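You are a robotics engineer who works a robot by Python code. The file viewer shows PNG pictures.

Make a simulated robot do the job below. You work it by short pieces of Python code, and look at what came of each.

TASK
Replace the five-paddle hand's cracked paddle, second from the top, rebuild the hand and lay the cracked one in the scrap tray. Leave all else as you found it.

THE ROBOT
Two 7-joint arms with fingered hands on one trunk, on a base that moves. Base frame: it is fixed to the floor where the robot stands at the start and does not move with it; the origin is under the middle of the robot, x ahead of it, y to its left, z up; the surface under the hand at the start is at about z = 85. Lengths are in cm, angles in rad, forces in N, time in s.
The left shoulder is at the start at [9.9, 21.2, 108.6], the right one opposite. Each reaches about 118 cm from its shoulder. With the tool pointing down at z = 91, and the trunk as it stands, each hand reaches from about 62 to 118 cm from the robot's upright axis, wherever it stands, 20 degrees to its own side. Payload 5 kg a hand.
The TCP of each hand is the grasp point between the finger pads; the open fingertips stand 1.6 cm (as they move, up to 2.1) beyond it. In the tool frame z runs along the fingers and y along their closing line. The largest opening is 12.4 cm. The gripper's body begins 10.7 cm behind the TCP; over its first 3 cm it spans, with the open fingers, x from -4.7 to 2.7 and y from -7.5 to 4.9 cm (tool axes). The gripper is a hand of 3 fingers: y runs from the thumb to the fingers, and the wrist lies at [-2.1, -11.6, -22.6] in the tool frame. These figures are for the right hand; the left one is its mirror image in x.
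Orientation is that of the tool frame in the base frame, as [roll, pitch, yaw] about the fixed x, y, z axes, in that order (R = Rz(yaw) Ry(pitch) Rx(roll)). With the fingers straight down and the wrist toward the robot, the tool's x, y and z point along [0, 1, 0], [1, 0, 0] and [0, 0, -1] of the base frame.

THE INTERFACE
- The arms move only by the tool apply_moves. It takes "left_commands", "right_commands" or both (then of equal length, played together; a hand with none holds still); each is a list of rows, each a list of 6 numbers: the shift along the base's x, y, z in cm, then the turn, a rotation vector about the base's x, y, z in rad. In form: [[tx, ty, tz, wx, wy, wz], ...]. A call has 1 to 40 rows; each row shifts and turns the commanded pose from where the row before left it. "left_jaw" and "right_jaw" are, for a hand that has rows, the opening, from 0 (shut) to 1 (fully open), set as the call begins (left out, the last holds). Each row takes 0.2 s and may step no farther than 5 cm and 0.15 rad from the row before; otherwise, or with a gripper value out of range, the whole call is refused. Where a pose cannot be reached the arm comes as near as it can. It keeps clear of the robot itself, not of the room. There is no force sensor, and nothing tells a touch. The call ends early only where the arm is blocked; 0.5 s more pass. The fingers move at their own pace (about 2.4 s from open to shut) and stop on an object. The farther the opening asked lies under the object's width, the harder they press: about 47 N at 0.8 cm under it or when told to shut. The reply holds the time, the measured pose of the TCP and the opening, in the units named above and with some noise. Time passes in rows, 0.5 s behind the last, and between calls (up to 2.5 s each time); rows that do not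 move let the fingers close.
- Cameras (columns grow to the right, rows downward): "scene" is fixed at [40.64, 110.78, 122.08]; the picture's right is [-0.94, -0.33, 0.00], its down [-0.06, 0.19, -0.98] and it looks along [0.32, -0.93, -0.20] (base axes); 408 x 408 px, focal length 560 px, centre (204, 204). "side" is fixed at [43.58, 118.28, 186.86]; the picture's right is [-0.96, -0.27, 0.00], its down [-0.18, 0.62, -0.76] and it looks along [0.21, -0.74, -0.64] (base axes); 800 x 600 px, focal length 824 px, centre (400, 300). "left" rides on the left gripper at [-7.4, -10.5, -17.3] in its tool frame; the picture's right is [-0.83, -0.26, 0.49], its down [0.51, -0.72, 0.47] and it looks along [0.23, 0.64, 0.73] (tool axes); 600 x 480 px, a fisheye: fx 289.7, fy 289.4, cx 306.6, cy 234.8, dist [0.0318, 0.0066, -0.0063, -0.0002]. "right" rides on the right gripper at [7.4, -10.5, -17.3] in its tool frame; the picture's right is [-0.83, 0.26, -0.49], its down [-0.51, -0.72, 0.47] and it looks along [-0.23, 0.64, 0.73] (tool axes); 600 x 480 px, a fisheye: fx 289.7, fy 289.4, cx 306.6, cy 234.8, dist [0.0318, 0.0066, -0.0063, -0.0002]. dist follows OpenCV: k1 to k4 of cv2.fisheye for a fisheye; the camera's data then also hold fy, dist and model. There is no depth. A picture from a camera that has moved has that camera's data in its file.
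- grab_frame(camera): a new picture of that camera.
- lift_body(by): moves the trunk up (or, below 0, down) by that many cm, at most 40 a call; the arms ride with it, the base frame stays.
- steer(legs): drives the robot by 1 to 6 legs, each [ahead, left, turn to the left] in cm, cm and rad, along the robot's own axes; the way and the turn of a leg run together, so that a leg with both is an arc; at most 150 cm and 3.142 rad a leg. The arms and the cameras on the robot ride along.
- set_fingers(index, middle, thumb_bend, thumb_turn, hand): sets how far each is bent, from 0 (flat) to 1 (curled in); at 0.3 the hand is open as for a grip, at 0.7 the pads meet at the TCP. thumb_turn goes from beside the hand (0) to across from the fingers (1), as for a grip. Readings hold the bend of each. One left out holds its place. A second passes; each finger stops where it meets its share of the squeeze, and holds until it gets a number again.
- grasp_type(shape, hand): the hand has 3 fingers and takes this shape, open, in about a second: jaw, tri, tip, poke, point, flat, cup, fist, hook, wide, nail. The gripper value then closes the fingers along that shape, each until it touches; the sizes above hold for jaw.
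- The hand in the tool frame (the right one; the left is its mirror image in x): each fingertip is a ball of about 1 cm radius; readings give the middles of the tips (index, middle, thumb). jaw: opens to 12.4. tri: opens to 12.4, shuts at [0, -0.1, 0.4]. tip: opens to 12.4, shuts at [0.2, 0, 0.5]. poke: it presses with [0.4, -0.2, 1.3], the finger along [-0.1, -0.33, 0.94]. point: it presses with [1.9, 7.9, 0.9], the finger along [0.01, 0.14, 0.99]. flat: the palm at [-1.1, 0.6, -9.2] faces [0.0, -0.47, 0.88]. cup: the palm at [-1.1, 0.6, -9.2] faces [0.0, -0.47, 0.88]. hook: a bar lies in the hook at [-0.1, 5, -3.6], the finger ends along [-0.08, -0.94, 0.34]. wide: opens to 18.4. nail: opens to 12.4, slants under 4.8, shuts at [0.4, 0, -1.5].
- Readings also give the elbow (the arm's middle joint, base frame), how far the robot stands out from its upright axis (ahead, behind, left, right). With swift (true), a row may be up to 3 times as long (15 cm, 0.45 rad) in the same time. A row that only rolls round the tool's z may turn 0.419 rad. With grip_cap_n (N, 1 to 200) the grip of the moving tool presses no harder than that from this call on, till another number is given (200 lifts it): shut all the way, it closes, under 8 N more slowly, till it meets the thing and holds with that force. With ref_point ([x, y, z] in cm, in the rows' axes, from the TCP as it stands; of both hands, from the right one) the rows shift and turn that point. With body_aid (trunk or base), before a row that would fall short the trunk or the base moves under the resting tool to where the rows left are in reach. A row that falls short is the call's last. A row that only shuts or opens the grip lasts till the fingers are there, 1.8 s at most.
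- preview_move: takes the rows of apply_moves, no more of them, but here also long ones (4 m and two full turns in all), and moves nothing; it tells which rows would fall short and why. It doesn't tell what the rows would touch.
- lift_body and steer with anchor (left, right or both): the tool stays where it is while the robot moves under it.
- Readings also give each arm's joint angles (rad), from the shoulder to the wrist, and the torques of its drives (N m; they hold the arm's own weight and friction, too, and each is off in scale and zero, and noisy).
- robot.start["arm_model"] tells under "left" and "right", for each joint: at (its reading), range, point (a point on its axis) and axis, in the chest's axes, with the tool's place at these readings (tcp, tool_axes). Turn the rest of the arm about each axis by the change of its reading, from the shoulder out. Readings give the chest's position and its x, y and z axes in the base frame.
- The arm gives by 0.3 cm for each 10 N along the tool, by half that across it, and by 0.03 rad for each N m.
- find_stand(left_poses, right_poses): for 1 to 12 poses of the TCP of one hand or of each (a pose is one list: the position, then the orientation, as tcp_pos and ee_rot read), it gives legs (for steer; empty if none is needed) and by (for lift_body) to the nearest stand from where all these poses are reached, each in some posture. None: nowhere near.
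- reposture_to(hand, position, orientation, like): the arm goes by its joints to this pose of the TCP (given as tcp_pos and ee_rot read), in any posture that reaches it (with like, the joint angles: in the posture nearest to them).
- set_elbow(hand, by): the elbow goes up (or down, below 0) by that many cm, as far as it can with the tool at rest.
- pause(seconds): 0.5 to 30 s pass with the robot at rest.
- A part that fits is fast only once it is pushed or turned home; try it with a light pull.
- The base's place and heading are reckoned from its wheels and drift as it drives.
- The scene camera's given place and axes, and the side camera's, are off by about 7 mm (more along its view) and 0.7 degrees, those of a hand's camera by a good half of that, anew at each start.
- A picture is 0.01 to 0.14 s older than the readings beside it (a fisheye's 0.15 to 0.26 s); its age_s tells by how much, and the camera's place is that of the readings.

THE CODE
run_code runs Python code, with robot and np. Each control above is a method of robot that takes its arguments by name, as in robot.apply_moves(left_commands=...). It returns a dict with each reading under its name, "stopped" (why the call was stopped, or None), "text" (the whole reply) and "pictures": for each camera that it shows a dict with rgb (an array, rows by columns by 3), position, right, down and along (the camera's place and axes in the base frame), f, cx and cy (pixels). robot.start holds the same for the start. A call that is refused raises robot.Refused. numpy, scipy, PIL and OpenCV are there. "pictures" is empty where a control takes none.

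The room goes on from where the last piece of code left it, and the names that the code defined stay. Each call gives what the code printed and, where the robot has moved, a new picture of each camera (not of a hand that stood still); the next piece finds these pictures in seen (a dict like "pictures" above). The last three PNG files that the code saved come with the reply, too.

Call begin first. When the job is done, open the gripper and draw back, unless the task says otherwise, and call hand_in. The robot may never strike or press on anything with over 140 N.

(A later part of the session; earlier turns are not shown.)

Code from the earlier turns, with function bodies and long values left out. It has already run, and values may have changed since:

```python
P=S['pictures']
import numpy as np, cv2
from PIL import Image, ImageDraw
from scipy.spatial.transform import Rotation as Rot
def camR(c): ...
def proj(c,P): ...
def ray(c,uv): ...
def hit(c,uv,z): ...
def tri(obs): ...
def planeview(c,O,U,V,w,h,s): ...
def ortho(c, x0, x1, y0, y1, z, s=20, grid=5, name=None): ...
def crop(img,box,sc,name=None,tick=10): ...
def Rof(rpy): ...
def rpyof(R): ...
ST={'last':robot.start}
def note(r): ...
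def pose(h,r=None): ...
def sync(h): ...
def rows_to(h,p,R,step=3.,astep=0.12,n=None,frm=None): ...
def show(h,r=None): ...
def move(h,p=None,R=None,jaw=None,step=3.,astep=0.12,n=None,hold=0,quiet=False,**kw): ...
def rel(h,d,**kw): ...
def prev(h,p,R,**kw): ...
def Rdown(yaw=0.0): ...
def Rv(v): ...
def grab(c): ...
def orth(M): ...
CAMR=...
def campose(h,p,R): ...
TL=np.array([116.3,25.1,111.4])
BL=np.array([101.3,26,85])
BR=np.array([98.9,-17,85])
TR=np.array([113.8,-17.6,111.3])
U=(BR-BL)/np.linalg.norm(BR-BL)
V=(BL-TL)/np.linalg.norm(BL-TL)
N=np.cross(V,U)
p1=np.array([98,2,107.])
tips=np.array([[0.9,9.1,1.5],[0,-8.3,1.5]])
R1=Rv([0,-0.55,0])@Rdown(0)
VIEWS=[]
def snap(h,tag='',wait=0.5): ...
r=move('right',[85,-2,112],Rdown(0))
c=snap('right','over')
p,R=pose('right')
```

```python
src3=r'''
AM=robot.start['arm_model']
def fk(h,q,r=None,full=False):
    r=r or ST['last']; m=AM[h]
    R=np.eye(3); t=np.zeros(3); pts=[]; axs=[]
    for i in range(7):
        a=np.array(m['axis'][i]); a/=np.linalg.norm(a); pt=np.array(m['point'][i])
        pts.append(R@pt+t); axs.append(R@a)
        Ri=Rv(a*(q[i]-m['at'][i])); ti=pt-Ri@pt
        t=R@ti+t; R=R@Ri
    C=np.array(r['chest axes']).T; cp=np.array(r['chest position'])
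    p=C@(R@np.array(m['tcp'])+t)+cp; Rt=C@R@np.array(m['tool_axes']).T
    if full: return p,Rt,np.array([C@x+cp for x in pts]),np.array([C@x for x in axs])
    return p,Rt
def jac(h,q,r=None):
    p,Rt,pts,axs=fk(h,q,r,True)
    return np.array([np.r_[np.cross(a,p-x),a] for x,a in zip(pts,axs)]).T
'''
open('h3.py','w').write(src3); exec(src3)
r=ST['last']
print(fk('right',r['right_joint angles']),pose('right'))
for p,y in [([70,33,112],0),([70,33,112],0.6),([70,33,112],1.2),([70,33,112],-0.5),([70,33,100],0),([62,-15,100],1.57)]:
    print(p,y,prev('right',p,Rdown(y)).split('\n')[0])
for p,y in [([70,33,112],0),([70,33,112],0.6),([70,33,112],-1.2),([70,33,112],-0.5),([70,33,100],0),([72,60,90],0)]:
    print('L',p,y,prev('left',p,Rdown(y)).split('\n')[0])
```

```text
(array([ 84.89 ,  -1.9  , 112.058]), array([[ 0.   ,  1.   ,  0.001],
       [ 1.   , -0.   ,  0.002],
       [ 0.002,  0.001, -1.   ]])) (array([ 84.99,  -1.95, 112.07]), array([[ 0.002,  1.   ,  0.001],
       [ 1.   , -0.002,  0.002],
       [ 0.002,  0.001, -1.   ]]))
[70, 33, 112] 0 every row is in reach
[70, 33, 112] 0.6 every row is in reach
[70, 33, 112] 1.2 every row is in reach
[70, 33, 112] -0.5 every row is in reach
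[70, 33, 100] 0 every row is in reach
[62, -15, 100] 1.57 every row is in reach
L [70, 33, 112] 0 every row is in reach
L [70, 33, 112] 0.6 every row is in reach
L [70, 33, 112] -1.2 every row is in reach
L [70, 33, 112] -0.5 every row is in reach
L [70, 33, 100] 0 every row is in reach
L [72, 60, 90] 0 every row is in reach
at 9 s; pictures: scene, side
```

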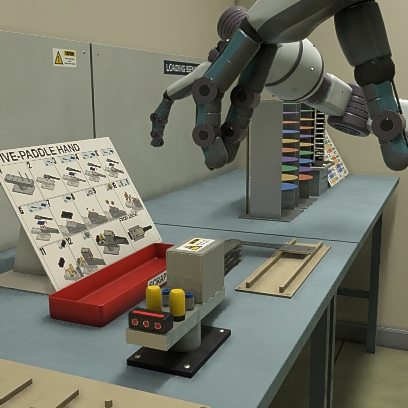

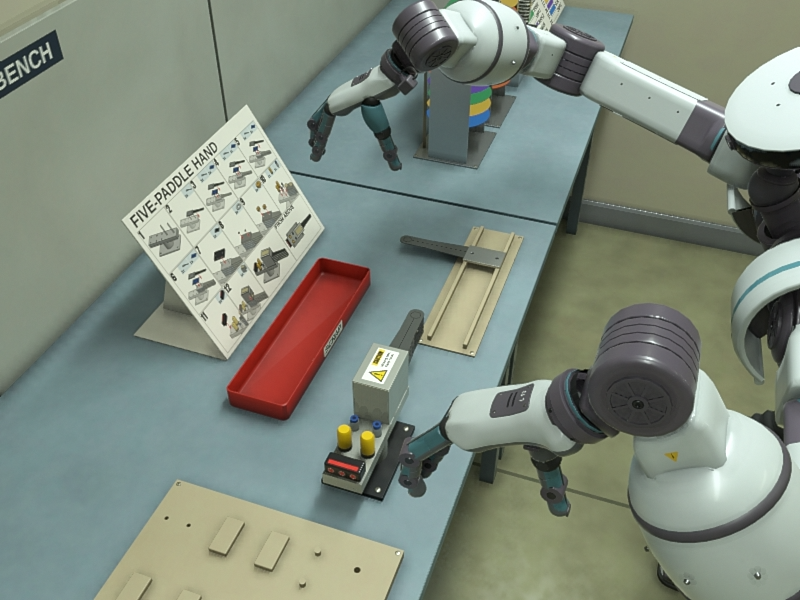

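```python
def sheet(views,name,cols=3,sc=0.75):
    ims=[cv2.resize(v['rgb'],None,fx=sc,fy=sc,interpolation=cv2.INTER_AREA) for v in views]
    while len(ims)%cols: ims.append(ims[0]*0)
    Image.fromarray(np.vstack([np.hstack(ims[i:i+cols]) for i in range(0,len(ims),cols)])).save(name)
n0=len(VIEWS)
for p,R in [([72,-14,104],Rdown(0)),([68,-12,102],Rdown(1.2)),([72,8,108],Rdown(1.2)),([72,24,110],Rdown(1.0)),([76,28,108],Rdown(0.4)),([76,26,107],Rv([0,-0.3,0])@Rdown(-0.1))]:
    r=move('right',p,R)
    if r['stopped']: break
    snap('right','cal',1.5); show('right')
sheet(VIEWS[n0:],'a.png')
```

```text
right t 10.8 pos [ 71.76 -14.15 104.02] rpy [3.135, -0.003, 1.571] open 12.39 err [-0.24 -0.15  0.02] [ 0.003 -0.007  0.   ]
right t 12.3 pos [ 71.78 -14.1  104.  ] rpy [3.141, -0.002, 1.57] open 12.39 err [-0.22 -0.1   0.  ] [ 0.002 -0.001 -0.001]
right t 14.6 pos [ 68.06 -11.97 101.88] rpy [3.138, 0.007, 2.772] open 12.39 err [ 0.06  0.03 -0.12] [ 0.001 -0.008  0.001]
right t 16.1 pos [ 68.04 -11.99 101.89] rpy [3.139, 0.005, 2.769] open 12.39 err [ 0.04  0.01 -0.11] [ 0.001 -0.006 -0.002]
right t 18.1 pos [ 72.02   8.09 107.82] rpy [3.141, 0.003, 2.771] open 12.39 err [ 0.02  0.09 -0.18] [-0.001 -0.003  0.   ]
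right t 19.6 pos [ 71.98   7.91 107.85] rpy [3.139, 0.004, 2.77] open 12.39 err [-0.02 -0.09 -0.15] [ 0.001 -0.005 -0.001]
right t 21.8 pos [ 72.02  23.97 109.95] rpy [-3.141, 0.005, 2.575] open 12.39 err [ 0.02 -0.03 -0.05] [-0.003 -0.004  0.004]
right t 23.3 pos [ 71.99  23.99 109.97] rpy [-3.141, 0.005, 2.575] open 12.39 err [-0.01 -0.01 -0.03] [-0.003 -0.004  0.004]
right t 24.8 pos [ 76.01  28.18 107.93] rpy [3.139, 0.004, 1.969] open 12.39 err [ 0.01  0.18 -0.07] [-0.003 -0.004 -0.002]
right t 26.3 pos [ 75.94  28.1  107.92] rpy [3.14, 0.003, 1.974] open 12.39 err [-0.06  0.1  -0.08] [-0.002 -0.003  0.003]
right t 27.8 pos [ 76.    26.07 106.88] rpy [2.84, -0.033, 1.475] open 12.39 err [ 0.    0.07 -0.12] [ 0.003 -0.003 -0.   ]
right t 29.3 pos [ 75.96  26.12 106.9 ] rpy [2.838, -0.033, 1.477] open 12.39 err [-0.04  0.12 -0.1 ] [ 0.003 -0.005  0.002]
at 29 s; pictures: scene, right, side, a.png
```

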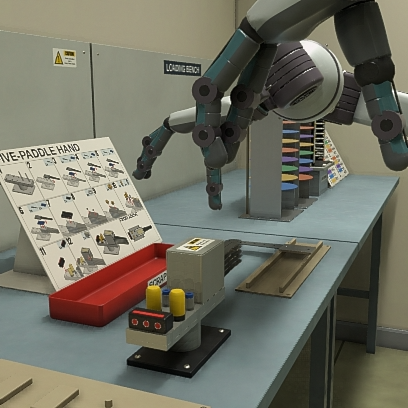

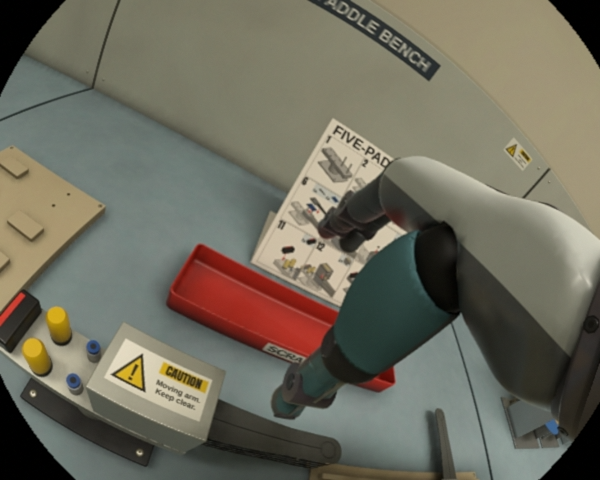

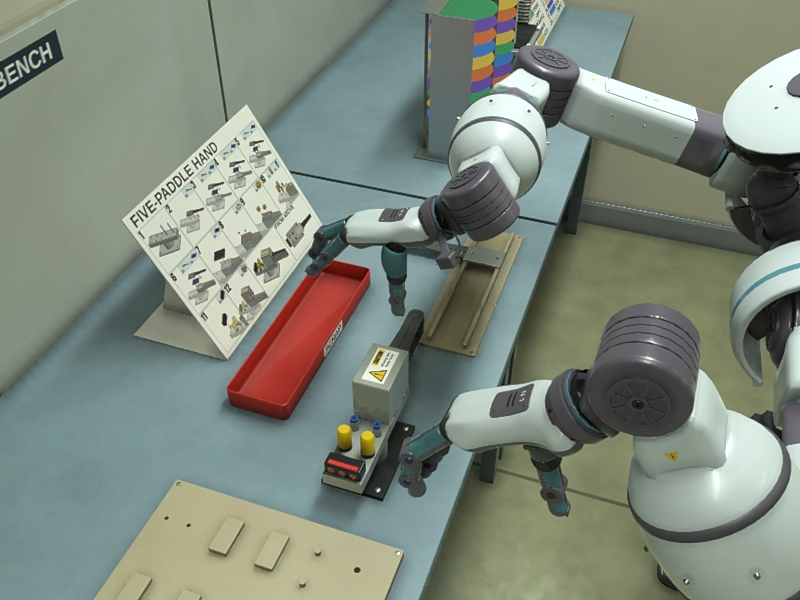

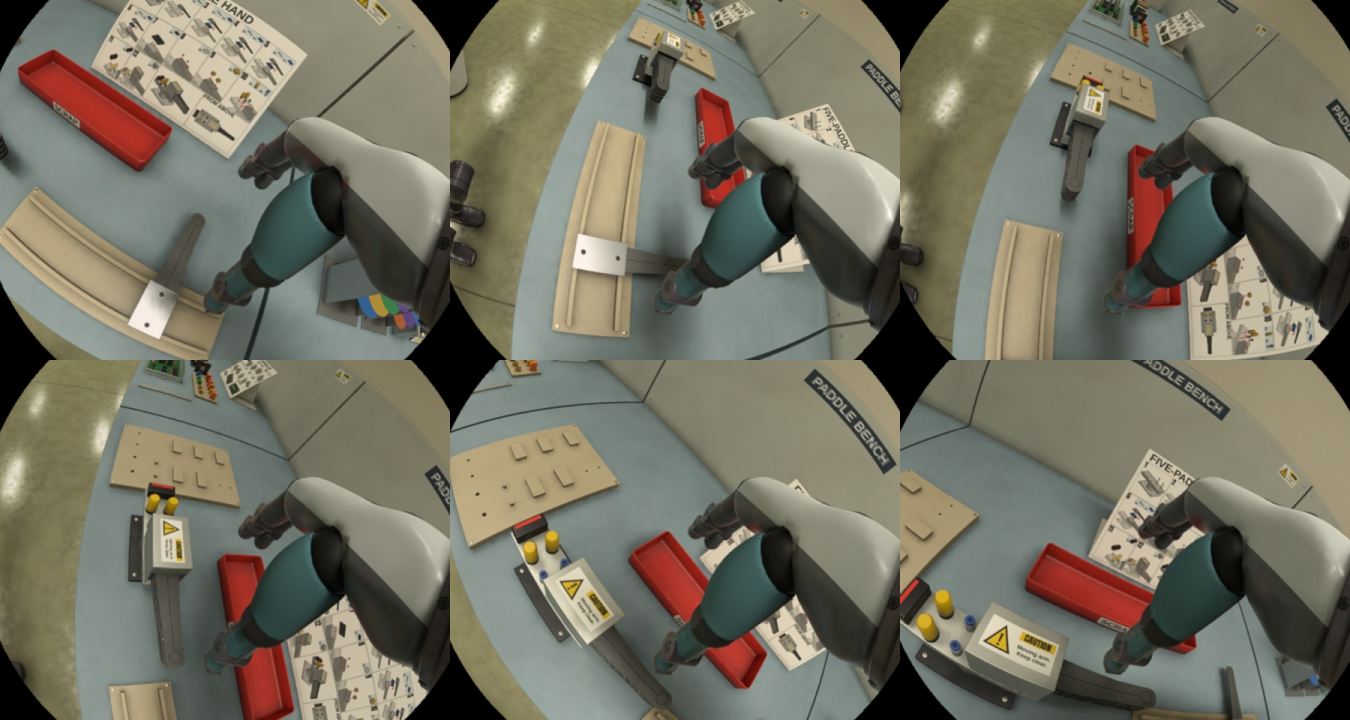

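```python
r=move('right',[72,0,112],Rdown(0.5)); snap('right','cal',1.0)
r=move('right',[70,-12,112],Rdown(0.5)); snap('right','cal',1.0)
n0=len(VIEWS)
for p,R in [([70,70,110],Rdown(0)),([76,76,102],Rdown(-0.3)),([72,58,108],Rdown(-1.0)),([72,44,110],Rdown(-0.8)),([76,42,108],Rdown(0)),([78,40,107],Rv([0,-0.45,0])@Rdown(0.3))]:
    r=move('left',p,R)
    if r['stopped']: break
    snap('left','cal',1.5); show('left')
sheet(VIEWS[n0:],'a.png')
```

```text
right t 32.2 pos [ 72.12  -0.17 112.1 ] rpy [3.137, -0.001, 2.07] open 12.39 err [ 0.12 -0.17  0.1 ] [ 0.003 -0.004 -0.001]
right t 34.8 pos [ 70.02 -12.13 111.89] rpy [3.137, -0.001, 2.07] open 12.39 err [ 0.02 -0.13 -0.11] [ 0.003 -0.004 -0.001]
left t 37.9 pos [ 70.23  70.01 109.88] rpy [-3.137, 0.001, 1.57] open 12.34 err [ 0.23  0.01 -0.12] [-0.001  0.005 -0.001]
left t 39.4 pos [ 70.25  70.06 109.9 ] rpy [3.14, 0.0, 1.57] open 12.34 err [ 0.25  0.06 -0.1 ] [-0.    -0.002 -0.001]
left t 41.3 pos [ 76.37  75.95 101.8 ] rpy [-3.14, 0.0, 1.27] open 12.34 err [ 0.37 -0.05 -0.2 ] [ 0.     0.002 -0.001]
left t 42.8 pos [ 76.39  75.95 101.78] rpy [-3.139, 0.0, 1.27] open 12.34 err [ 0.39 -0.05 -0.22] [ 0.001  0.002 -0.001]
left t 44.6 pos [ 72.29  57.97 107.88] rpy [-3.141, -0.003, 0.569] open 12.34 err [ 0.29 -0.03 -0.12] [ 0.002 -0.002 -0.002]
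left t 46.1 pos [ 72.3   58.02 107.85] rpy [-3.141, -0.003, 0.569] open 12.34 err [ 0.3   0.02 -0.15] [ 0.002 -0.002 -0.002]
left t 48.0 pos [ 72.31  44.07 110.04] rpy [3.141, 0.001, 0.772] open 12.34 err [0.31 0.07 0.04] [-0.001  0.     0.001]
left t 49.5 pos [ 72.3   44.09 110.03] rpy [3.141, 0.003, 0.767] open 12.34 err [0.3  0.09 0.03] [-0.003  0.002 -0.004]
left t 51.4 pos [ 76.36  42.07 107.84] rpy [3.137, 0.005, 1.573] open 12.34 err [ 0.36  0.07 -0.16] [-0.005 -0.005  0.002]
left t 52.9 pos [ 76.36  42.08 107.83] rpy [3.138, 0.004, 1.571] open 12.34 err [ 0.36  0.08 -0.17] [-0.004 -0.004  0.   ]
left t 54.3 pos [ 78.23  39.9  106.9 ] rpy [2.707, 0.131, 1.839] open 12.34 err [ 0.23 -0.1  -0.1 ] [-0.001 -0.003 -0.003]
left t 55.8 pos [ 78.22  39.87 106.91] rpy [2.707, 0.129, 1.838] open 12.34 err [ 0.22 -0.13 -0.09] [ 0.    -0.002 -0.004]
at 56 s; pictures: scene, right, left, side, a.png
```

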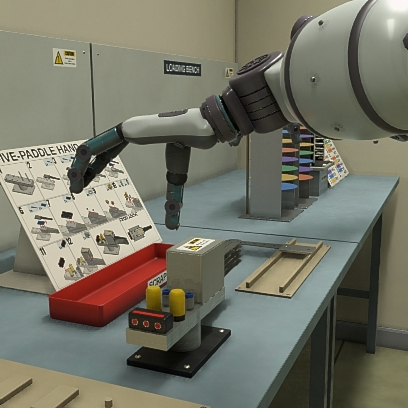

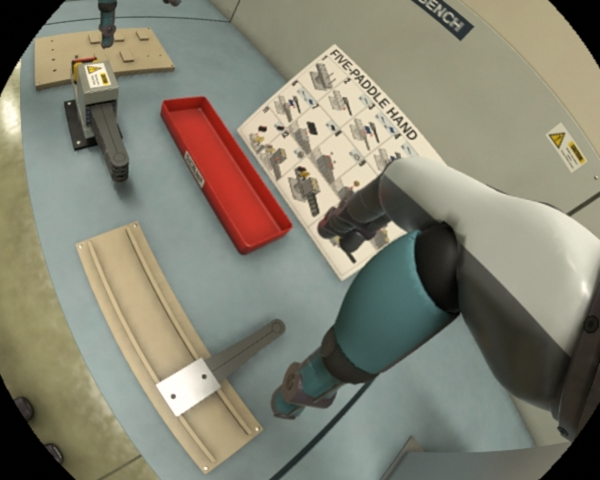

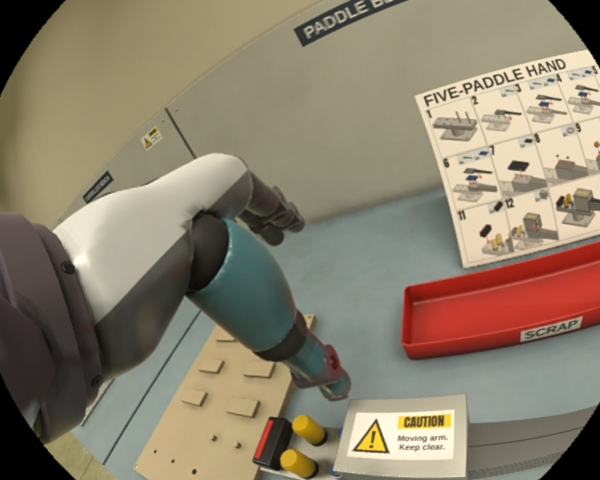

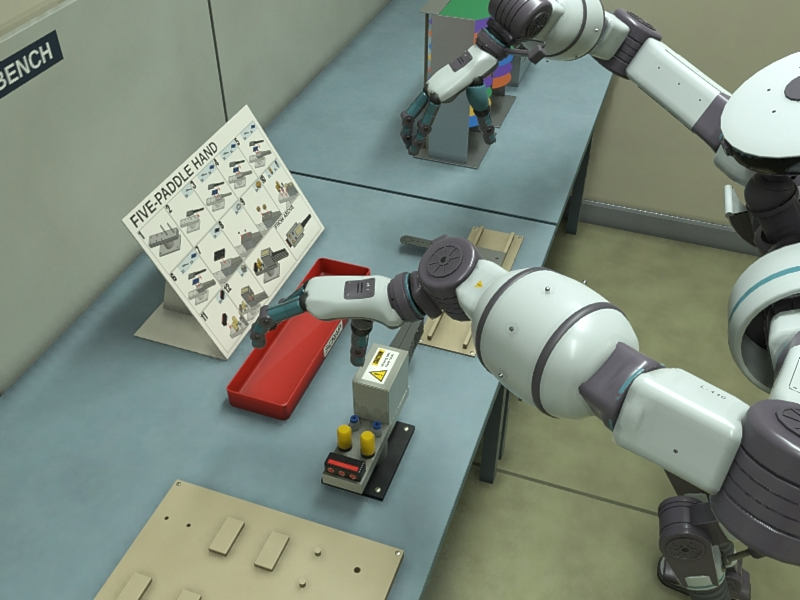

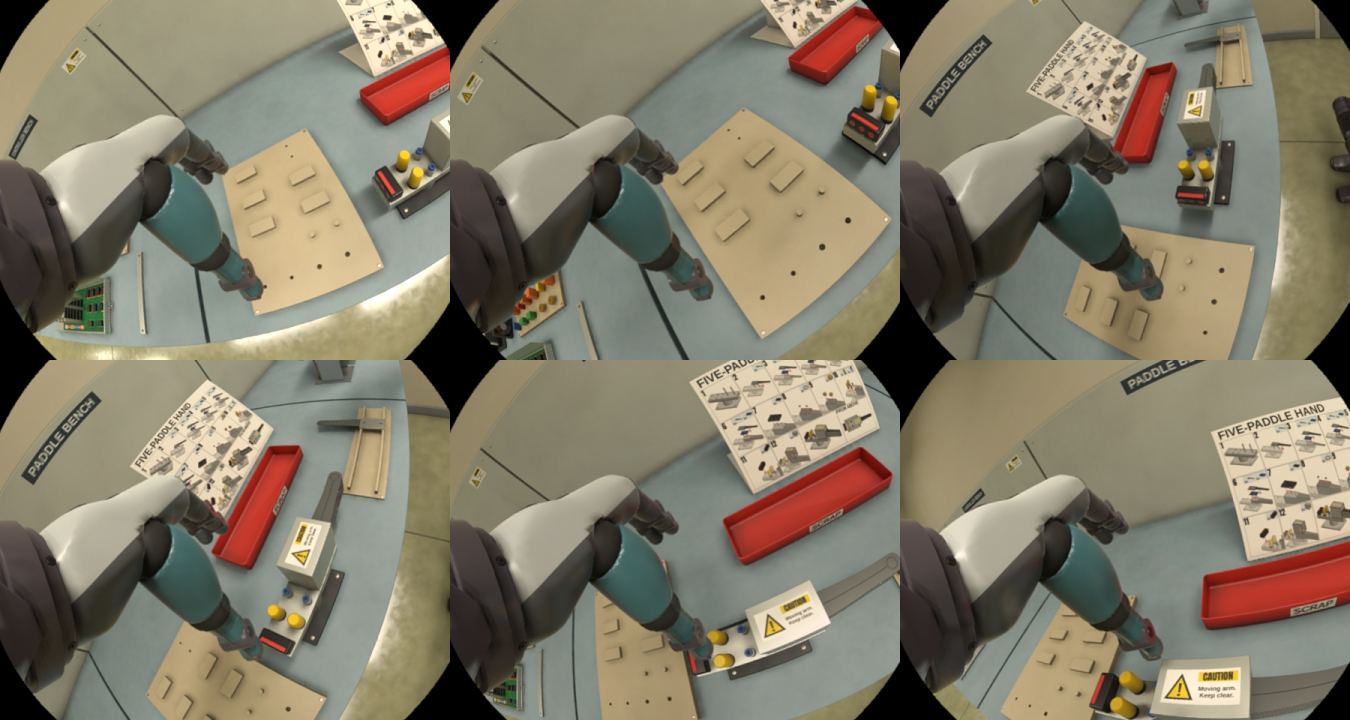

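```python
import pickle
from scipy.optimize import least_squares
src4=r'''
from scipy.optimize import least_squares
def gray(im): return cv2.cvtColor(im,cv2.COLOR_RGB2GRAY).astype(np.float32)
def patch(c,X,U,V,hs,s):
    n=int(round(hs*s)); a=np.arange(-n,n+1)/s
    A,B=np.meshgrid(a,a); Pp=np.asarray(X)+A[...,None]*np.asarray(U,float)+B[...,None]*np.asarray(V,float)
    uv=proj(c,Pp).astype(np.float32)
    if 'g' not in c: c['g']=gray(c['rgb'])
    H,W=c['g'].shape
    ok=(uv[...,0].min()>1)and(uv[...,1].min()>1)and(uv[...,0].max()<W-2)and(uv[...,1].max()<H-2)
    return cv2.remap(c['g'],uv[...,0],uv[...,1],cv2.INTER_CUBIC),ok
def resol(c,X,U,V):
    a=proj(c,np.array([X,X+0.1*np.asarray(U),X+0.1*np.asarray(V)])); J=np.array([a[1]-a[0],a[2]-a[0]])*10
    return np.linalg.svd(J)[1]
def ncc(img,T):
    m=cv2.matchTemplate(img,T,cv2.TM_CCOEFF_NORMED); _,mx,_,(x,y)=cv2.minMaxLoc(m)
    if x<1 or y<1 or x>m.shape[1]-2 or y>m.shape[0]-2: return -1,0,0
    n=m[y-1:y+2,x-1:x+2].astype(float)
    g=np.array([n[1,2]-n[1,0],n[2,1]-n[0,1]])/2
    H=np.array([[n[1,2]-2*n[1,1]+n[1,0],(n[2,2]-n[2,0]-n[0,2]+n[0,0])/4],[0,n[2,1]-2*n[1,1]+n[0,1]]]); H[1,0]=H[0,1]
    try: d=-np.linalg.solve(H,g)
    except: d=np.zeros(2)
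    d=np.clip(d,-1,1)
    return mx,x+d[0]-(m.shape[1]-1)/2,y+d[1]-(m.shape[0]-1)/2
def adj(c,x):
    # correction in the camera's own axes: shift x[:3], turn x[3:6]
    d=dict(c); M=camR(c); M=orth(M)
    d['position']=np.asarray(c['position'])+M.T@x[:3]; M2=Rv(x[3:6]).T@M
    d['right'],d['down'],d['along']=M2
    return d
def orth(M):
    u,s,v=np.linalg.svd(M); return u@v
'''
open('h4.py','w').write(src4); exec(src4)
for h in ('left','right'):
    c=dict(P[h]); c['tp'],c['tR']=pose(h,robot.start); c['h']=h; c['tag']='start'; VIEWS.append(c)
for i,c in enumerate(VIEWS):
    print(i,c['h'],c['tR'].T@(c['position']-c['tp']),Rot.from_matrix(c['tR'].T@camR(c).T@CAMR[c['h']]).as_rotvec())
ortho(VIEWS[8],50,105,-30,60,85.3,14,5,'a.png')
ortho(VIEWS[11],55,105,45,90,85.5,18,5,'b.png')
ortho(VIEWS[14],62,80,22,44,100,40,2,'c.png')
```

```text
0 right [  7.392 -10.423 -17.478] [0.002 0.004 0.001]
1 right [  7.286 -10.343 -17.412] [ 0.001 -0.     0.001]
2 right [  7.336 -10.316 -17.351] [0.001 0.    0.   ]
3 right [  7.527 -10.607 -17.545] [ 0.     0.    -0.001]
4 right [  7.461 -10.402 -17.337] [ 0.     0.    -0.001]
5 right [  7.313 -10.455 -17.481] [-0.     0.003  0.001]
6 right [  7.249 -10.437 -17.468] [-0.001  0.     0.001]
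7 right [  7.181 -10.414 -17.525] [ 0.004 -0.001  0.001]
8 right [  7.373 -10.466 -17.351] [0.002 0.002 0.002]
9 right [  7.299 -10.392 -17.341] [0.003 0.002 0.001]
10 left [ -7.388 -10.417 -17.307] [ 0.002 -0.001 -0.002]
11 left [ -7.381 -10.675 -17.352] [ 0.001 -0.001 -0.002]
12 left [ -7.53  -10.427 -17.386] [-0.002 -0.002 -0.002]
13 left [ -7.478 -10.412 -17.094] [-0.002 -0.001 -0.001]
14 left [ -7.547 -10.579 -17.338] [-0.     0.002 -0.002]
15 left [ -7.198 -10.417 -17.236] [ 0.001 -0.    -0.003]
16 left [ -7.405 -10.321 -17.139] [ 0.001 -0.    -0.   ]
17 right [  7.25  -10.379 -17.447] [-0.001 -0.001 -0.001]
at 56 s; pictures: a.png, b.png, c.png
```

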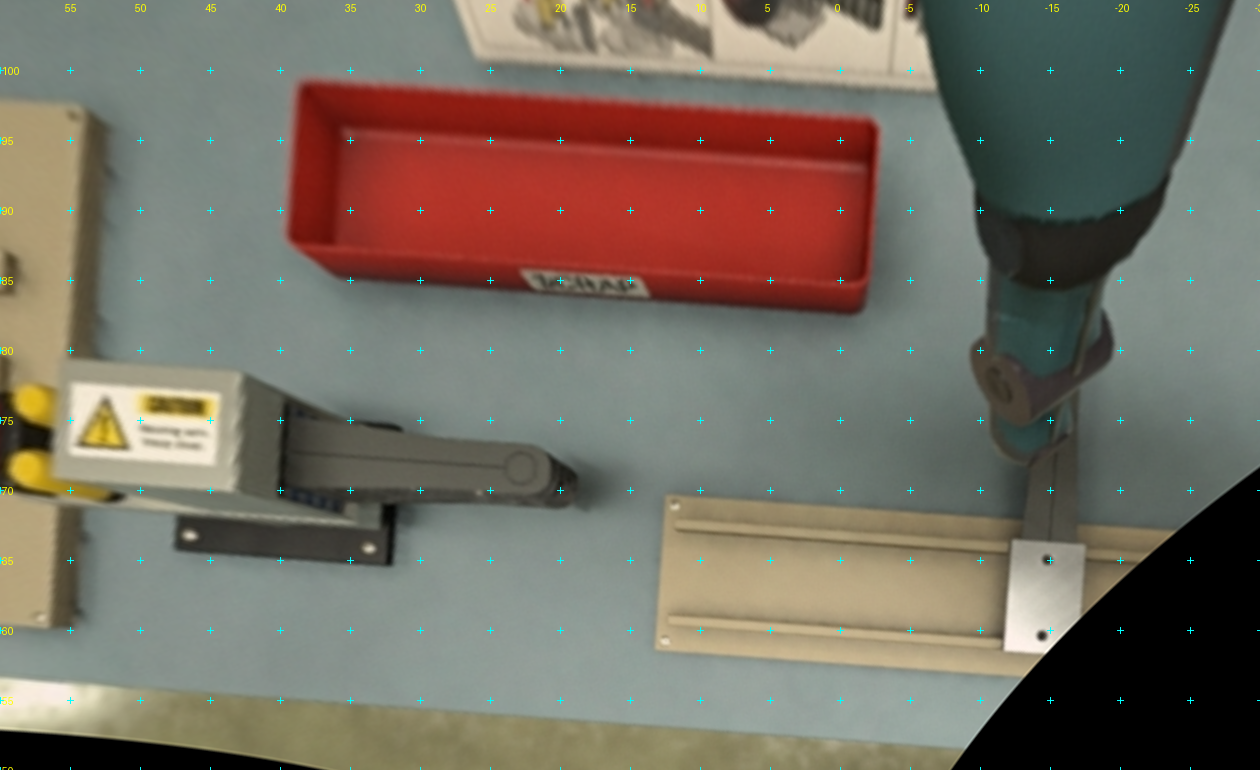

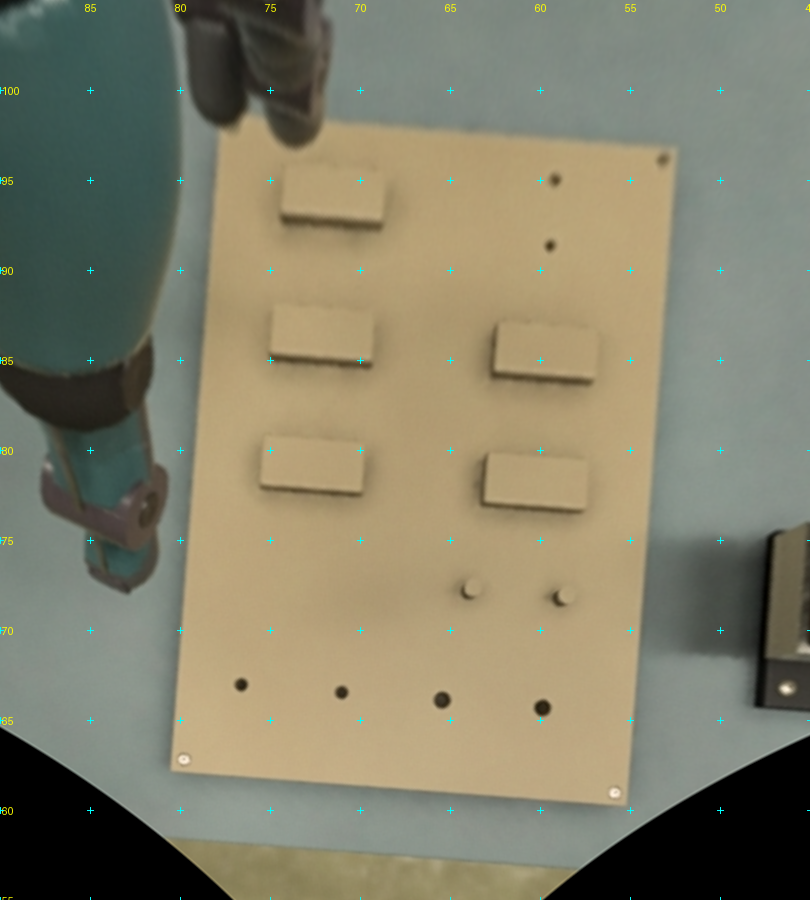

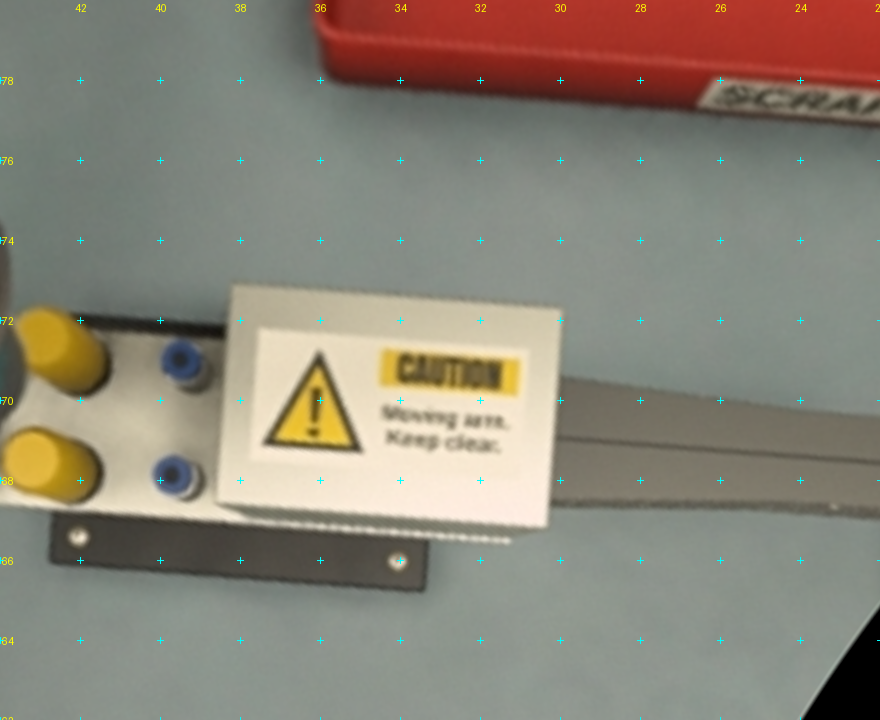

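```python
EX=np.array([1.,0,0]);EY=np.array([0,1.,0]);EZ=np.array([0,0,1.])
V=V-U*(U@V); V/=np.linalg.norm(V); SU,SV=U.copy(),V.copy()
FE=[]
def addf(name,X,U,V,hs,ref=None): FE.append(dict(name=name,X=np.array(X,float),U=np.array(U),V=np.array(V),hs=hs,ref=ref))
for a in (5,13,21,29,37):
    for b in (4,11,19,26):
        addf('sh%d_%d'%(a,b),TL+SU*a+SV*b,SU,SV,3.5)
addf('lab1',[69.8,36.1,100],EX,EY,1.6,14); addf('lab2',[69.9,32.8,100],EX,EY,1.7,14)
for i,(x,y) in enumerate([(65.7,59.9),(66.1,65.5),(66.6,71.0),(67,76.6),(91.4,59.5),(95,59.2),(61,55.9),(62.8,79.8)]):
    addf('pb%d'%i,[x,y,85.5],EX,EY,1.2,11)
for i,(x,y) in enumerate([(66.8,46.5),(65.9,33.6)]): addf('bs%d'%i,[x,y,85.3],EX,EY,0.9,8)
for i,(x,y) in enumerate([(68.9,11.8),(59.3,12.5)]): addf('rk%d'%i,[x,y,85.3],EX,EY,1.2,8)
for i,(x,y) in enumerate([(65,-14.7),(59.6,-14.3)]): addf('ph%d'%i,[x,y,85.3],EX,EY,0.9,8)
ALL=VIEWS+[dict(P['side'],h='side'),dict(P['scene'],h='scene')]
for f in FE:
    if f['name'][:2] in('bs','rk','ph','pb'):
        c=ALL[f['ref']]; uv=proj(c,f['X']); z={'bs':85.8,'rk':85.3,'ph':86.7,'pb':86.2}[f['name'][:2]]; f['X']=hit(c,uv,z)
CAL={k:np.zeros(6) for k in ('left','right','side','scene')}
MODE='cam'
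def base(c):
    if MODE=='tcp' and 'tp' in c:
        d=campose(c['h'],c['tp'],c['tR']); e=dict(c); e.update({k:d[k] for k in ('position','right','down','along')}); return e
    return c
def cal(c): return adj(base(c),CAL[c['h']])
def match_all(srch,thr):
    cs=[cal(c) for c in ALL]; OBS=[]
    for j,f in enumerate(FE):
        s=16 if f['hs']<2 else 8
        if f['ref'] is None:
            f['ref']=9 if proj(cs[1],f['X'])[0]>290 else 1
            if f['ref']==9: f['ref']=14
        T,ok=patch(cs[f['ref']],f['X'],f['U'],f['V'],f['hs'],s)
        if not ok: continue
        for i,c in enumerate(cs):
            I,ok=patch(c,f['X'],f['U'],f['V'],f['hs']+srch,s)
            if not ok: continue
            rs=resol(c,f['X'],f['U'],f['V'])
            if rs[1]<2.2: continue
            m,dx,dy=ncc(I,T)
            if m>thr: OBS.append((i,j,proj(c,f['X']+(dx*f['U']+dy*f['V'])/s),m))
    return OBS
def ba(OBS,perview=None):
    cnt=np.bincount([o[1] for o in OBS],minlength=len(FE)); OBS=[o for o in OBS if cnt[o[1]]>=3]
    keys=list(CAL); I=np.array([o[0] for o in OBS]); Jx=np.array([o[1] for o in OBS]); UV=np.array([o[2] for o in OBS])
    X0=np.array([f['X'] for f in FE]); B=[base(c) for c in ALL]; nv=len(ALL)
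    def res(x):
        X=x[24:24+X0.size].reshape(-1,3); out=np.zeros_like(UV)
        for i,c in enumerate(B):
            k=keys.index(c['h']); m=I==i; xx=x[6*k:6*k+6]
            if perview: xx=xx+x[24+X0.size+6*i:24+X0.size+6*i+6]
            if m.any(): out[m]=proj(adj(c,xx),X[Jx[m]])-UV[m]
        pr=[out.ravel(),(X-X0).ravel()*0.02,x[:24]*np.tile([.3,.3,.3,15,15,15],4)]
        if perview: pr.append(x[24+X0.size:]*np.tile([.25/perview[0]]*3+[.25/perview[1]]*3,nv))
        return np.concatenate(pr)
    x0=np.r_[np.concatenate([CAL[k] for k in keys]),X0.ravel(),np.zeros(6*nv if perview else 0)]
    s=least_squares(res,x0,loss='soft_l1',f_scale=0.5,x_scale='jac',max_nfev=40)
    for k,key in enumerate(keys): CAL[key]=s.x[6*k:6*k+6]
    for f,X in zip(FE,s.x[24:24+X0.size].reshape(-1,3)): f['X']=X
    e=np.linalg.norm(s.fun[:UV.size].reshape(-1,2),axis=1)
    print(MODE,len(OBS),'median',np.median(e),'90%',np.percentile(e,90))
    return s,e,I,Jx
for it,(sr,th) in enumerate([(2.0,0.6),(1.0,0.7),(0.6,0.7)]):
    OBS=match_all(sr,th); s,e,I,Jx=ba(OBS)
for k in CAL: print(k,np.round(CAL[k],4))
print([ (i,int((I==i).sum()),round(float(np.median(e[I==i])),2)) for i in np.unique(I)])
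MODE='tcp'; s,e,I,Jx=ba(OBS)
for k in CAL: print(k,np.round(CAL[k],4))
print([ (i,int((I==i).sum()),round(float(np.median(e[I==i])),2)) for i in np.unique(I)])
```

```text
cam 302 median 0.4458150051157022 90% 0.8116717775746983
cam 322 median 0.45623732412690143 90% 0.7652229662775702
cam 324 median 0.44461439255802515 90% 0.7583476118570737
left [-0.009  0.011 -0.722 -0.005 -0.003 -0.006]
right [-0.477 -0.246  0.706  0.003 -0.007  0.004]
side [ 0.356 -0.437  0.345 -0.005  0.004 -0.002]
scene [-0.346  0.292 -0.452  0.006 -0.007  0.004]
[(np.int64(0), 13, 0.44), (np.int64(1), 14, 0.36), (np.int64(2), 13, 0.44), (np.int64(3), 7, 0.69), (np.int64(4), 13, 0.6), (np.int64(5), 20, 0.36), (np.int64(6), 13, 0.83), (np.int64(7), 10, 0.58), (np.int64(8), 18, 0.55), (np.int64(9), 19, 0.66), (np.int64(10), 13, 0.59), (np.int64(11), 9, 0.51), (np.int64(12), 22, 0.48), (np.int64(13), 22, 0.53), (np.int64(14), 22, 0.35), (np.int64(15), 15, 0.33), (np.int64(16), 22, 0.27), (np.int64(17), 21, 0.63), (np.int64(18), 24, 0.07), (np.int64(19), 14, 0.08)]
tcp 324 median 0.3311069494922172 90% 0.7244306196413234
left [-0.125  0.003 -0.624 -0.001 -0.005 -0.006]
right [-0.274 -0.589  0.699 -0.    -0.005  0.006]
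side [ 0.262 -0.216  0.281 -0.004  0.003  0.002]
scene [-0.772  0.186 -0.539  0.005 -0.005  0.007]
[(np.int64(0), 13, 0.3), (np.int64(1), 14, 0.38), (np.int64(2), 13, 0.45), (np.int64(3), 7, 0.32), (np.int64(4), 13, 0.23), (np.int64(5), 20, 0.33), (np.int64(6), 13, 0.36), (np.int64(7), 10, 0.2), (np.int64(8), 18, 1.09), (np.int64(9), 19, 0.41), (np.int64(10), 13, 0.51), (np.int64(11), 9, 0.31), (np.int64(12), 22, 0.17), (np.int64(13), 22, 0.18), (np.int64(14), 22, 0.41), (np.int64(15), 15, 0.44), (np.int64(16), 22, 0.37), (np.int64(17), 21, 0.5), (np.int64(18), 24, 0.08), (np.int64(19), 14, 0.05)]
at 56 s; pictures: none, as the robot has not moved
```

```python
MODE='tcp'
OBS=match_all(0.6,0.75)
s,e,I,Jx=ba(OBS,perview=(0.1,0.003))
for k in CAL: print(k,np.round(CAL[k],4))
nX=3*len(FE); D=s.x[24+nX:].reshape(-1,6)
for i,c in enumerate(VIEWS):
    t=adj(base(c),CAL[c['h']]+D[i]); a=cal(c); b=adj(c,CAL[c['h']])
    print(i,c['h'][0],'true-tcp',np.round(t['position']-a['position'],2),np.round(Rot.from_matrix(camR(t).T@camR(a)).as_rotvec(),4),' cam-tcp',np.round(b['position']-a['position'],2),np.round(Rot.from_matrix(camR(b).T@camR(a)).as_rotvec(),4),round(float(np.median(e[I==i])),2))
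for f in FE[20:]: print(f['name'],f['X'])
```

```text
tcp 321 median 0.06500145622661463 90% 0.1723126887297533
left [-0.089  0.022 -0.561 -0.002 -0.004 -0.007]
right [-0.302 -0.425  0.74   0.002 -0.005  0.005]
side [ 0.261 -0.075  0.383 -0.003  0.003  0.001]
scene [-0.597  0.436 -0.436  0.007 -0.006  0.006]
0 r true-tcp [-0.02  0.03  0.05] [0.001 0.    0.002]  cam-tcp [-0.03 -0.01  0.19] [0.004 0.002 0.001] 0.07
1 r true-tcp [-0.04 -0.02  0.04] [-0.001 -0.001  0.   ]  cam-tcp [ 0.16 -0.12  0.11] [ 0.     0.001 -0.001] 0.05
2 r true-tcp [ 0.1   0.08 -0.06] [ 0.    -0.002 -0.001]  cam-tcp [ 0.18 -0.06  0.05] [ 0.     0.001 -0.001] 0.04
3 r true-tcp [-0.04 -0.07  0.04] [-0.    -0.001  0.001]  cam-tcp [-0.16 -0.05  0.24] [-0.     0.001  0.001] 0.09
4 r true-tcp [ 0.04  0.07 -0.04] [-0.001 -0.     0.001]  cam-tcp [-0.02  0.11  0.04] [-0.     0.001  0.001] 0.09
5 r true-tcp [ 0.01 -0.02 -0.04] [ 0.001 -0.    -0.   ]  cam-tcp [ 0.1  -0.01  0.18] [ 0.002  0.002 -0.001] 0.12
6 r true-tcp [ 0.   -0.03  0.01] [ 0.002 -0.    -0.   ]  cam-tcp [ 0.12 -0.11  0.17] [ 0.001 -0.001 -0.001] 0.05
7 r true-tcp [0.01 0.03 0.07] [-0.001  0.002 -0.002]  cam-tcp [-0.01 -0.23  0.23] [-0.001  0.004 -0.001] 0.12
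8 r true-tcp [-0.09 -0.02 -0.06] [0.    0.002 0.   ]  cam-tcp [ 0.04 -0.01  0.05] [ 0.001  0.003 -0.002] 0.08
9 r true-tcp [-0.02 -0.02  0.  ] [-0.     0.001 -0.001]  cam-tcp [ 0.14 -0.04  0.04] [-0.     0.004 -0.001] 0.07
10 l true-tcp [-0.01 -0.02 -0.04] [-0.001  0.001 -0.   ]  cam-tcp [0.08 0.01 0.01] [-0.001  0.002  0.002] 0.04
11 l true-tcp [-0.05  0.08  0.03] [-0.001  0.001  0.   ]  cam-tcp [-0.16  0.07  0.05] [-0.001  0.001  0.002] 0.07
12 l true-tcp [-0.01  0.06  0.04] [-0.002  0.    -0.001]  cam-tcp [-0.07 -0.13  0.09] [-0.003  0.001  0.002] 0.07
13 l true-tcp [-0.02 -0.06 -0.05] [-0.001 -0.002  0.001]  cam-tcp [ 0.   -0.12 -0.21] [-0.002 -0.001  0.001] 0.09
14 l true-tcp [-0.05 -0.1   0.08] [ 0.002 -0.    -0.   ]  cam-tcp [-0.08 -0.15  0.04] [ 0.002 -0.     0.002] 0.06
15 l true-tcp [ 0.01  0.07 -0.  ] [-0.     0.002  0.001]  cam-tcp [ 0.05  0.22 -0.05] [-0.002  0.001  0.002] 0.06
16 l true-tcp [ 0.14  0.02 -0.06] [ 0.001  0.001 -0.001]  cam-tcp [ 0.18 -0.01 -0.16] [-0.     0.001  0.   ] 0.07
17 r true-tcp [ 0.06 -0.09 -0.02] [-0.001 -0.001  0.   ]  cam-tcp [ 0.12 -0.15  0.15] [-0.001 -0.001  0.001] 0.06
lab1 [69.709 36.128 99.637]
lab2 [69.786 32.699 99.637]
pb0 [65.663 60.102 86.522]
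pb1 [66.05  65.677 86.526]
pb2 [66.496 71.095 86.502]
pb3 [66.853 76.546 86.51 ]
pb4 [90.857 59.916 86.553]
pb5 [94.365 59.647 86.565]
pb6 [61.008 56.115 86.514]
pb7 [62.709 79.687 86.419]
bs0 [66.276 46.072 85.92 ]
bs1 [65.487 33.535 85.912]
rk0 [68.572 12.445 85.477]
rk1 [59.151 13.081 85.443]
ph0 [ 64.63  -12.808  87.327]
ph1 [ 59.588 -13.811  86.7  ]
at 56 s; pictures: none, as the robot has not moved
```

```python
for i,c in enumerate(ALL):
    t=adj(base(c),CAL[c['h']]+D[i])
    for k in ('position','right','down','along'): c[k+'0']=c[k]
    c['ref_pose']={k:t[k] for k in ('position','right','down','along')}
def refd(c): 
    d=dict(c); d.update(c['ref_pose']); return d
RV=[refd(c) for c in ALL]
MAP=[]
def addmap(name,X,U,V,hs,c):
    s=16 if hs<2 else 8
    T,ok=patch(c,X,U,V,hs,s)
    if ok: MAP.append(dict(name=name,X=np.array(X,float),U=np.array(U,float),V=np.array(V,float),hs=hs,s=s,T=T))
for j,f in enumerate(FE):
    if f['name'][:2]=='ph' or (Jx==j).sum()<3: continue
    addmap(f['name'],f['X'],f['U'],f['V'],f['hs'],RV[f['ref']])
print([m['name'] for m in MAP])
src5=r'''
HE={}
for h in ('left','right'):
    t=adj(campose(h,np.zeros(3),np.eye(3)),CAL[h]); HE[h]=(t['position'].copy(),camR(t).copy())
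def cam_from_tcp(c,p,R):
    d=dict(c); d['position']=p+R@HE[c['h']][0]; d['right'],d['down'],d['along']=HE[c['h']][1]@R.T; return d
def tcp_from_cam(c):
    R=(HE[c['h']][1].T@camR(c)).T; return c['position']-R@HE[c['h']][0],R
SKIP=set()
def locate(c,srch=0.6,verbose=True,thr=0.8):
    c0=cam_from_tcp(c,c['tp'],c['tR']); cur=c0; x=np.zeros(6)
    for it in range(2):
        ob=[]
        for f in MAP:
            if f['name'] in SKIP: continue
            I,ok=patch(cur,f['X'],f['U'],f['V'],f['hs']+srch,f['s'])
            if not ok or resol(cur,f['X'],f['U'],f['V'])[1]<2.2: continue
            m,dx,dy=ncc(I,f['T'])
            if m>thr: ob.append((f['X'],proj(cur,f['X']+(dx*f['U']+dy*f['V'])/f['s']),f['name']))
        if not ob: e=np.zeros(1); break
        X=np.array([o[0] for o in ob]); UV=np.array([o[1] for o in ob])
        def res(x):
            cc=adj(c0,x); p,R=tcp_from_cam(cc)
            r=(proj(cc,X)-UV)/0.15; n=np.linalg.norm(r,axis=1,keepdims=True)
            r=r*np.sqrt(np.log1p(n**2/2)*2/np.maximum(n**2,1e-9))
            return np.r_[r.ravel(),(p-c['tp'])/0.08,x[3:]/0.002]
        s=least_squares(res,x,x_scale=[.1]*3+[.002]*3); x=s.x; cur=adj(c0,x); e=np.linalg.norm(proj(cur,X)-UV,axis=1)
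    p,R=tcp_from_cam(cur); cur['vp']=p; cur['vR']=R; cur['n']=len(ob)
    if verbose: print('loc',c['h'],len(ob),'res %.2f'%np.median(e),'tcp',np.round(p,3),'vis-read',np.round(p-c['tp'],2),np.round(Rot.from_matrix(R@c['tR'].T).as_rotvec(),4))
    return cur
def look(h,tag='',wait=0.6,verbose=True):
    c=snap(h,tag,wait); c=locate(c,verbose=verbose); VIEWS[-1]=c; return c
AA=0.063
AX=np.array([np.cos(AA),-np.sin(AA),0]); AY=np.array([np.sin(AA),np.cos(AA),0])
def pv(c,C,U,V,hw,hh,s=40,grid=1,name=None,marks=(),gain=None):
    # plane view centred on C; picture right = U, picture up = V
    C=np.asarray(C,float);U=np.asarray(U,float);V=np.asarray(V,float)
    im=planeview(c,C-U*hw+V*hh,U,-V,2*hw,2*hh,s)
    if gain: im=np.clip(255*(im/255.)**gain,0,255).astype(np.uint8)
    I=Image.fromarray(im); d=ImageDraw.Draw(I)
    if grid:
        for a in np.arange(-np.floor(hw/grid)*grid,hw,grid):
            d.text(((a+hw)*s-4,1),'%g'%round(a,2),fill=(255,255,0))
            for b in np.arange(-np.floor(hh/grid)*grid,hh,grid):
                u,v=(a+hw)*s,(hh-b)*s; d.line([u-2,v,u+2,v],fill=(0,255,255)); d.line([u,v-2,u,v+2],fill=(0,255,255))
        for b in np.arange(-np.floor(hh/grid)*grid,hh,grid): d.text((1,(hh-b)*s-5),'%g'%round(b,2),fill=(255,255,0))
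    for m in marks:
        a,b=m[:2]; u,v=(a+hw)*s,(hh-b)*s; r=(m[2] if len(m)>2 else 0.05)*s; d.ellipse([u-r,v-r,u+r,v+r],outline=(255,0,0))
    if name: I.save(name)
    return I
def tile(ims,name,cols=2):
    w=max(i.width for i in ims); h=max(i.height for i in ims); rows=-(-len(ims)//cols)
    O=Image.new('RGB',(w*cols,h*rows))
    for k,i in enumerate(ims): O.paste(i,((k%cols)*w,(k//cols)*h))
    O.save(name)
'''
open('h5.py','w').write(src5); exec(src5)
print(HE)
for i in (5,6,7,13,14): locate(VIEWS[i])
Cc=np.array([69.85,34.4,99.63])
tile([pv(RV[i],Cc,-AY,AX,6,4,50) for i in (6,7,13,14)],'a.png')
```

```text
['sh5_4', 'sh5_11', 'sh5_19', 'sh5_26', 'sh13_4', 'sh13_11', 'sh13_19', 'sh13_26', 'sh21_11', 'sh21_19', 'sh21_26', 'sh29_19', 'sh29_26', 'sh37_19', 'sh37_26', 'lab1', 'lab2', 'pb0', 'pb1', 'pb2', 'pb3', 'pb4', 'pb5', 'pb6', 'pb7', 'bs0', 'bs1', 'rk0', 'rk1']
{'left': (array([ -7.445, -10.853, -17.744]), array([[-0.832, -0.255,  0.492],
       [ 0.502, -0.725,  0.473],
       [ 0.236,  0.64 ,  0.731]])), 'right': (array([  7.695,  -9.798, -16.81 ]), array([[-0.833,  0.262, -0.487],
       [-0.504, -0.721,  0.475],
       [-0.227,  0.641,  0.733]]))}
loc right 19 res 0.09 tcp [ 72.003  23.986 109.937] vis-read [ 0.01 -0.   -0.03] [ 0.001 -0.    -0.   ]
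loc right 13 res 0.08 tcp [ 75.944  28.102 107.93 ] vis-read [0.   0.   0.01] [ 0.002 -0.001 -0.   ]
loc right 10 res 0.11 tcp [ 75.934  26.118 106.949] vis-read [-0.03 -0.    0.05] [-0.001  0.001 -0.002]
loc left 21 res 0.10 tcp [ 72.313  44.031 109.996] vis-read [ 0.01 -0.06 -0.03] [-0.001 -0.002  0.001]
loc left 22 res 0.05 tcp [ 76.313  42.012 107.92 ] vis-read [-0.05 -0.07  0.09] [ 0.002 -0.    -0.   ]
at 56 s; pictures: a.png
```

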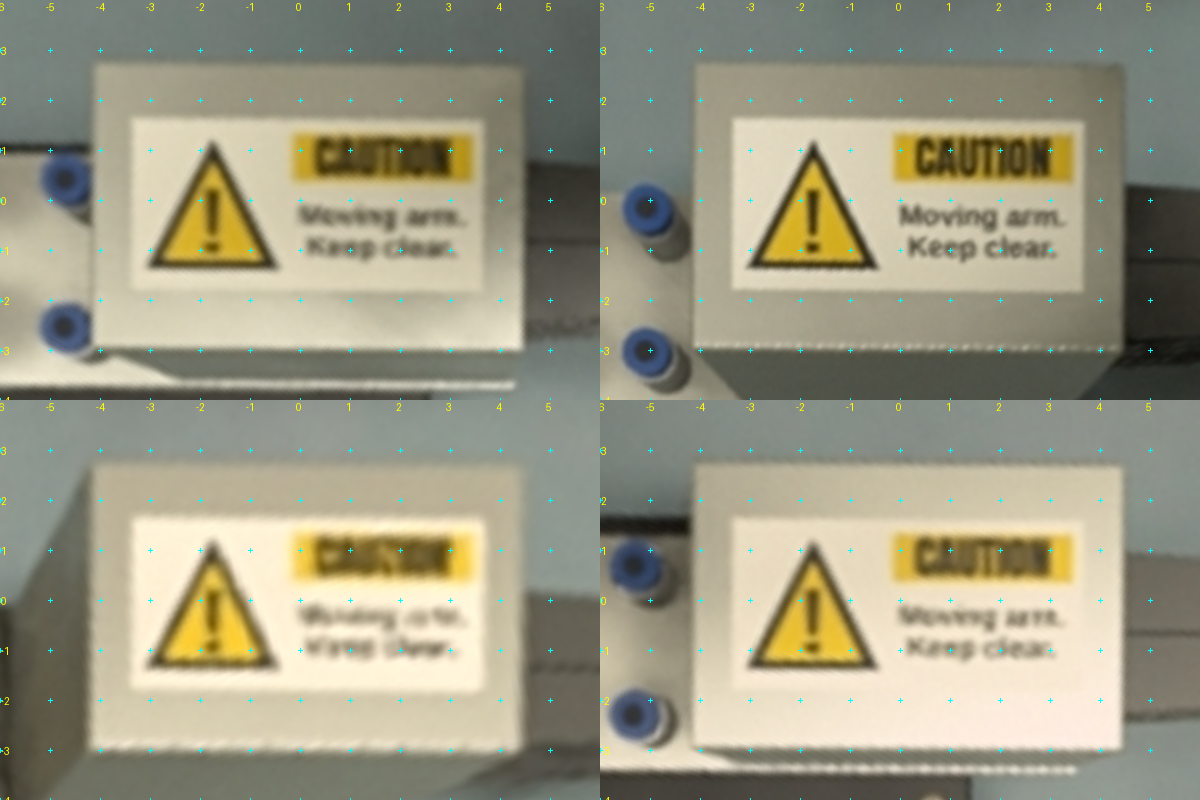

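```python
COV=Cc-0.18*AY-0.125*AX; print(COV)
def tipover(c,box,sc=4):
    im=crop(c,box,sc,tick=0); d=ImageDraw.Draw(im)
    p,R=tcp_from_cam(c)
    for t in c['tips']:
        X=p+R@t; v=X-c['position']; v/=np.linalg.norm(v); a=np.cross(v,[0.3,0.5,1]); a/=np.linalg.norm(a); b=np.cross(v,a)
        th=np.linspace(0,2*np.pi,30)[:,None]; uv=proj(c,X+np.cos(th)*a+np.sin(th)*b)
        d.line([tuple(q) for q in (uv-box[:2]+.5)*sc],fill=(255,0,0))
    return im
tile([tipover(RV[7],np.array([250,190,400,430])),tipover(RV[14],np.array([220,180,370,420]))],'a.png')
F=COV-2.85*AX; F[2]=93
ims=[pv(RV[18],F,-AY,EZ,14,8,24,2),pv(RV[19],F,-AY,EZ,14,8,24,2),pv(RV[16],F,-AY,EZ,14,8,24,2),pv(RV[10],F,-AY,EZ,14,8,24,2)]
tile(ims,'b.png')
F=COV-4.3*AY; F[2]=93
tile([pv(RV[i],F,AX,EZ,5,8,40,1) for i in (4,8,9)],'c.png',3)
```

```text
[69.714 34.228 99.63 ]
at 56 s; pictures: a.png, b.png, c.png
```

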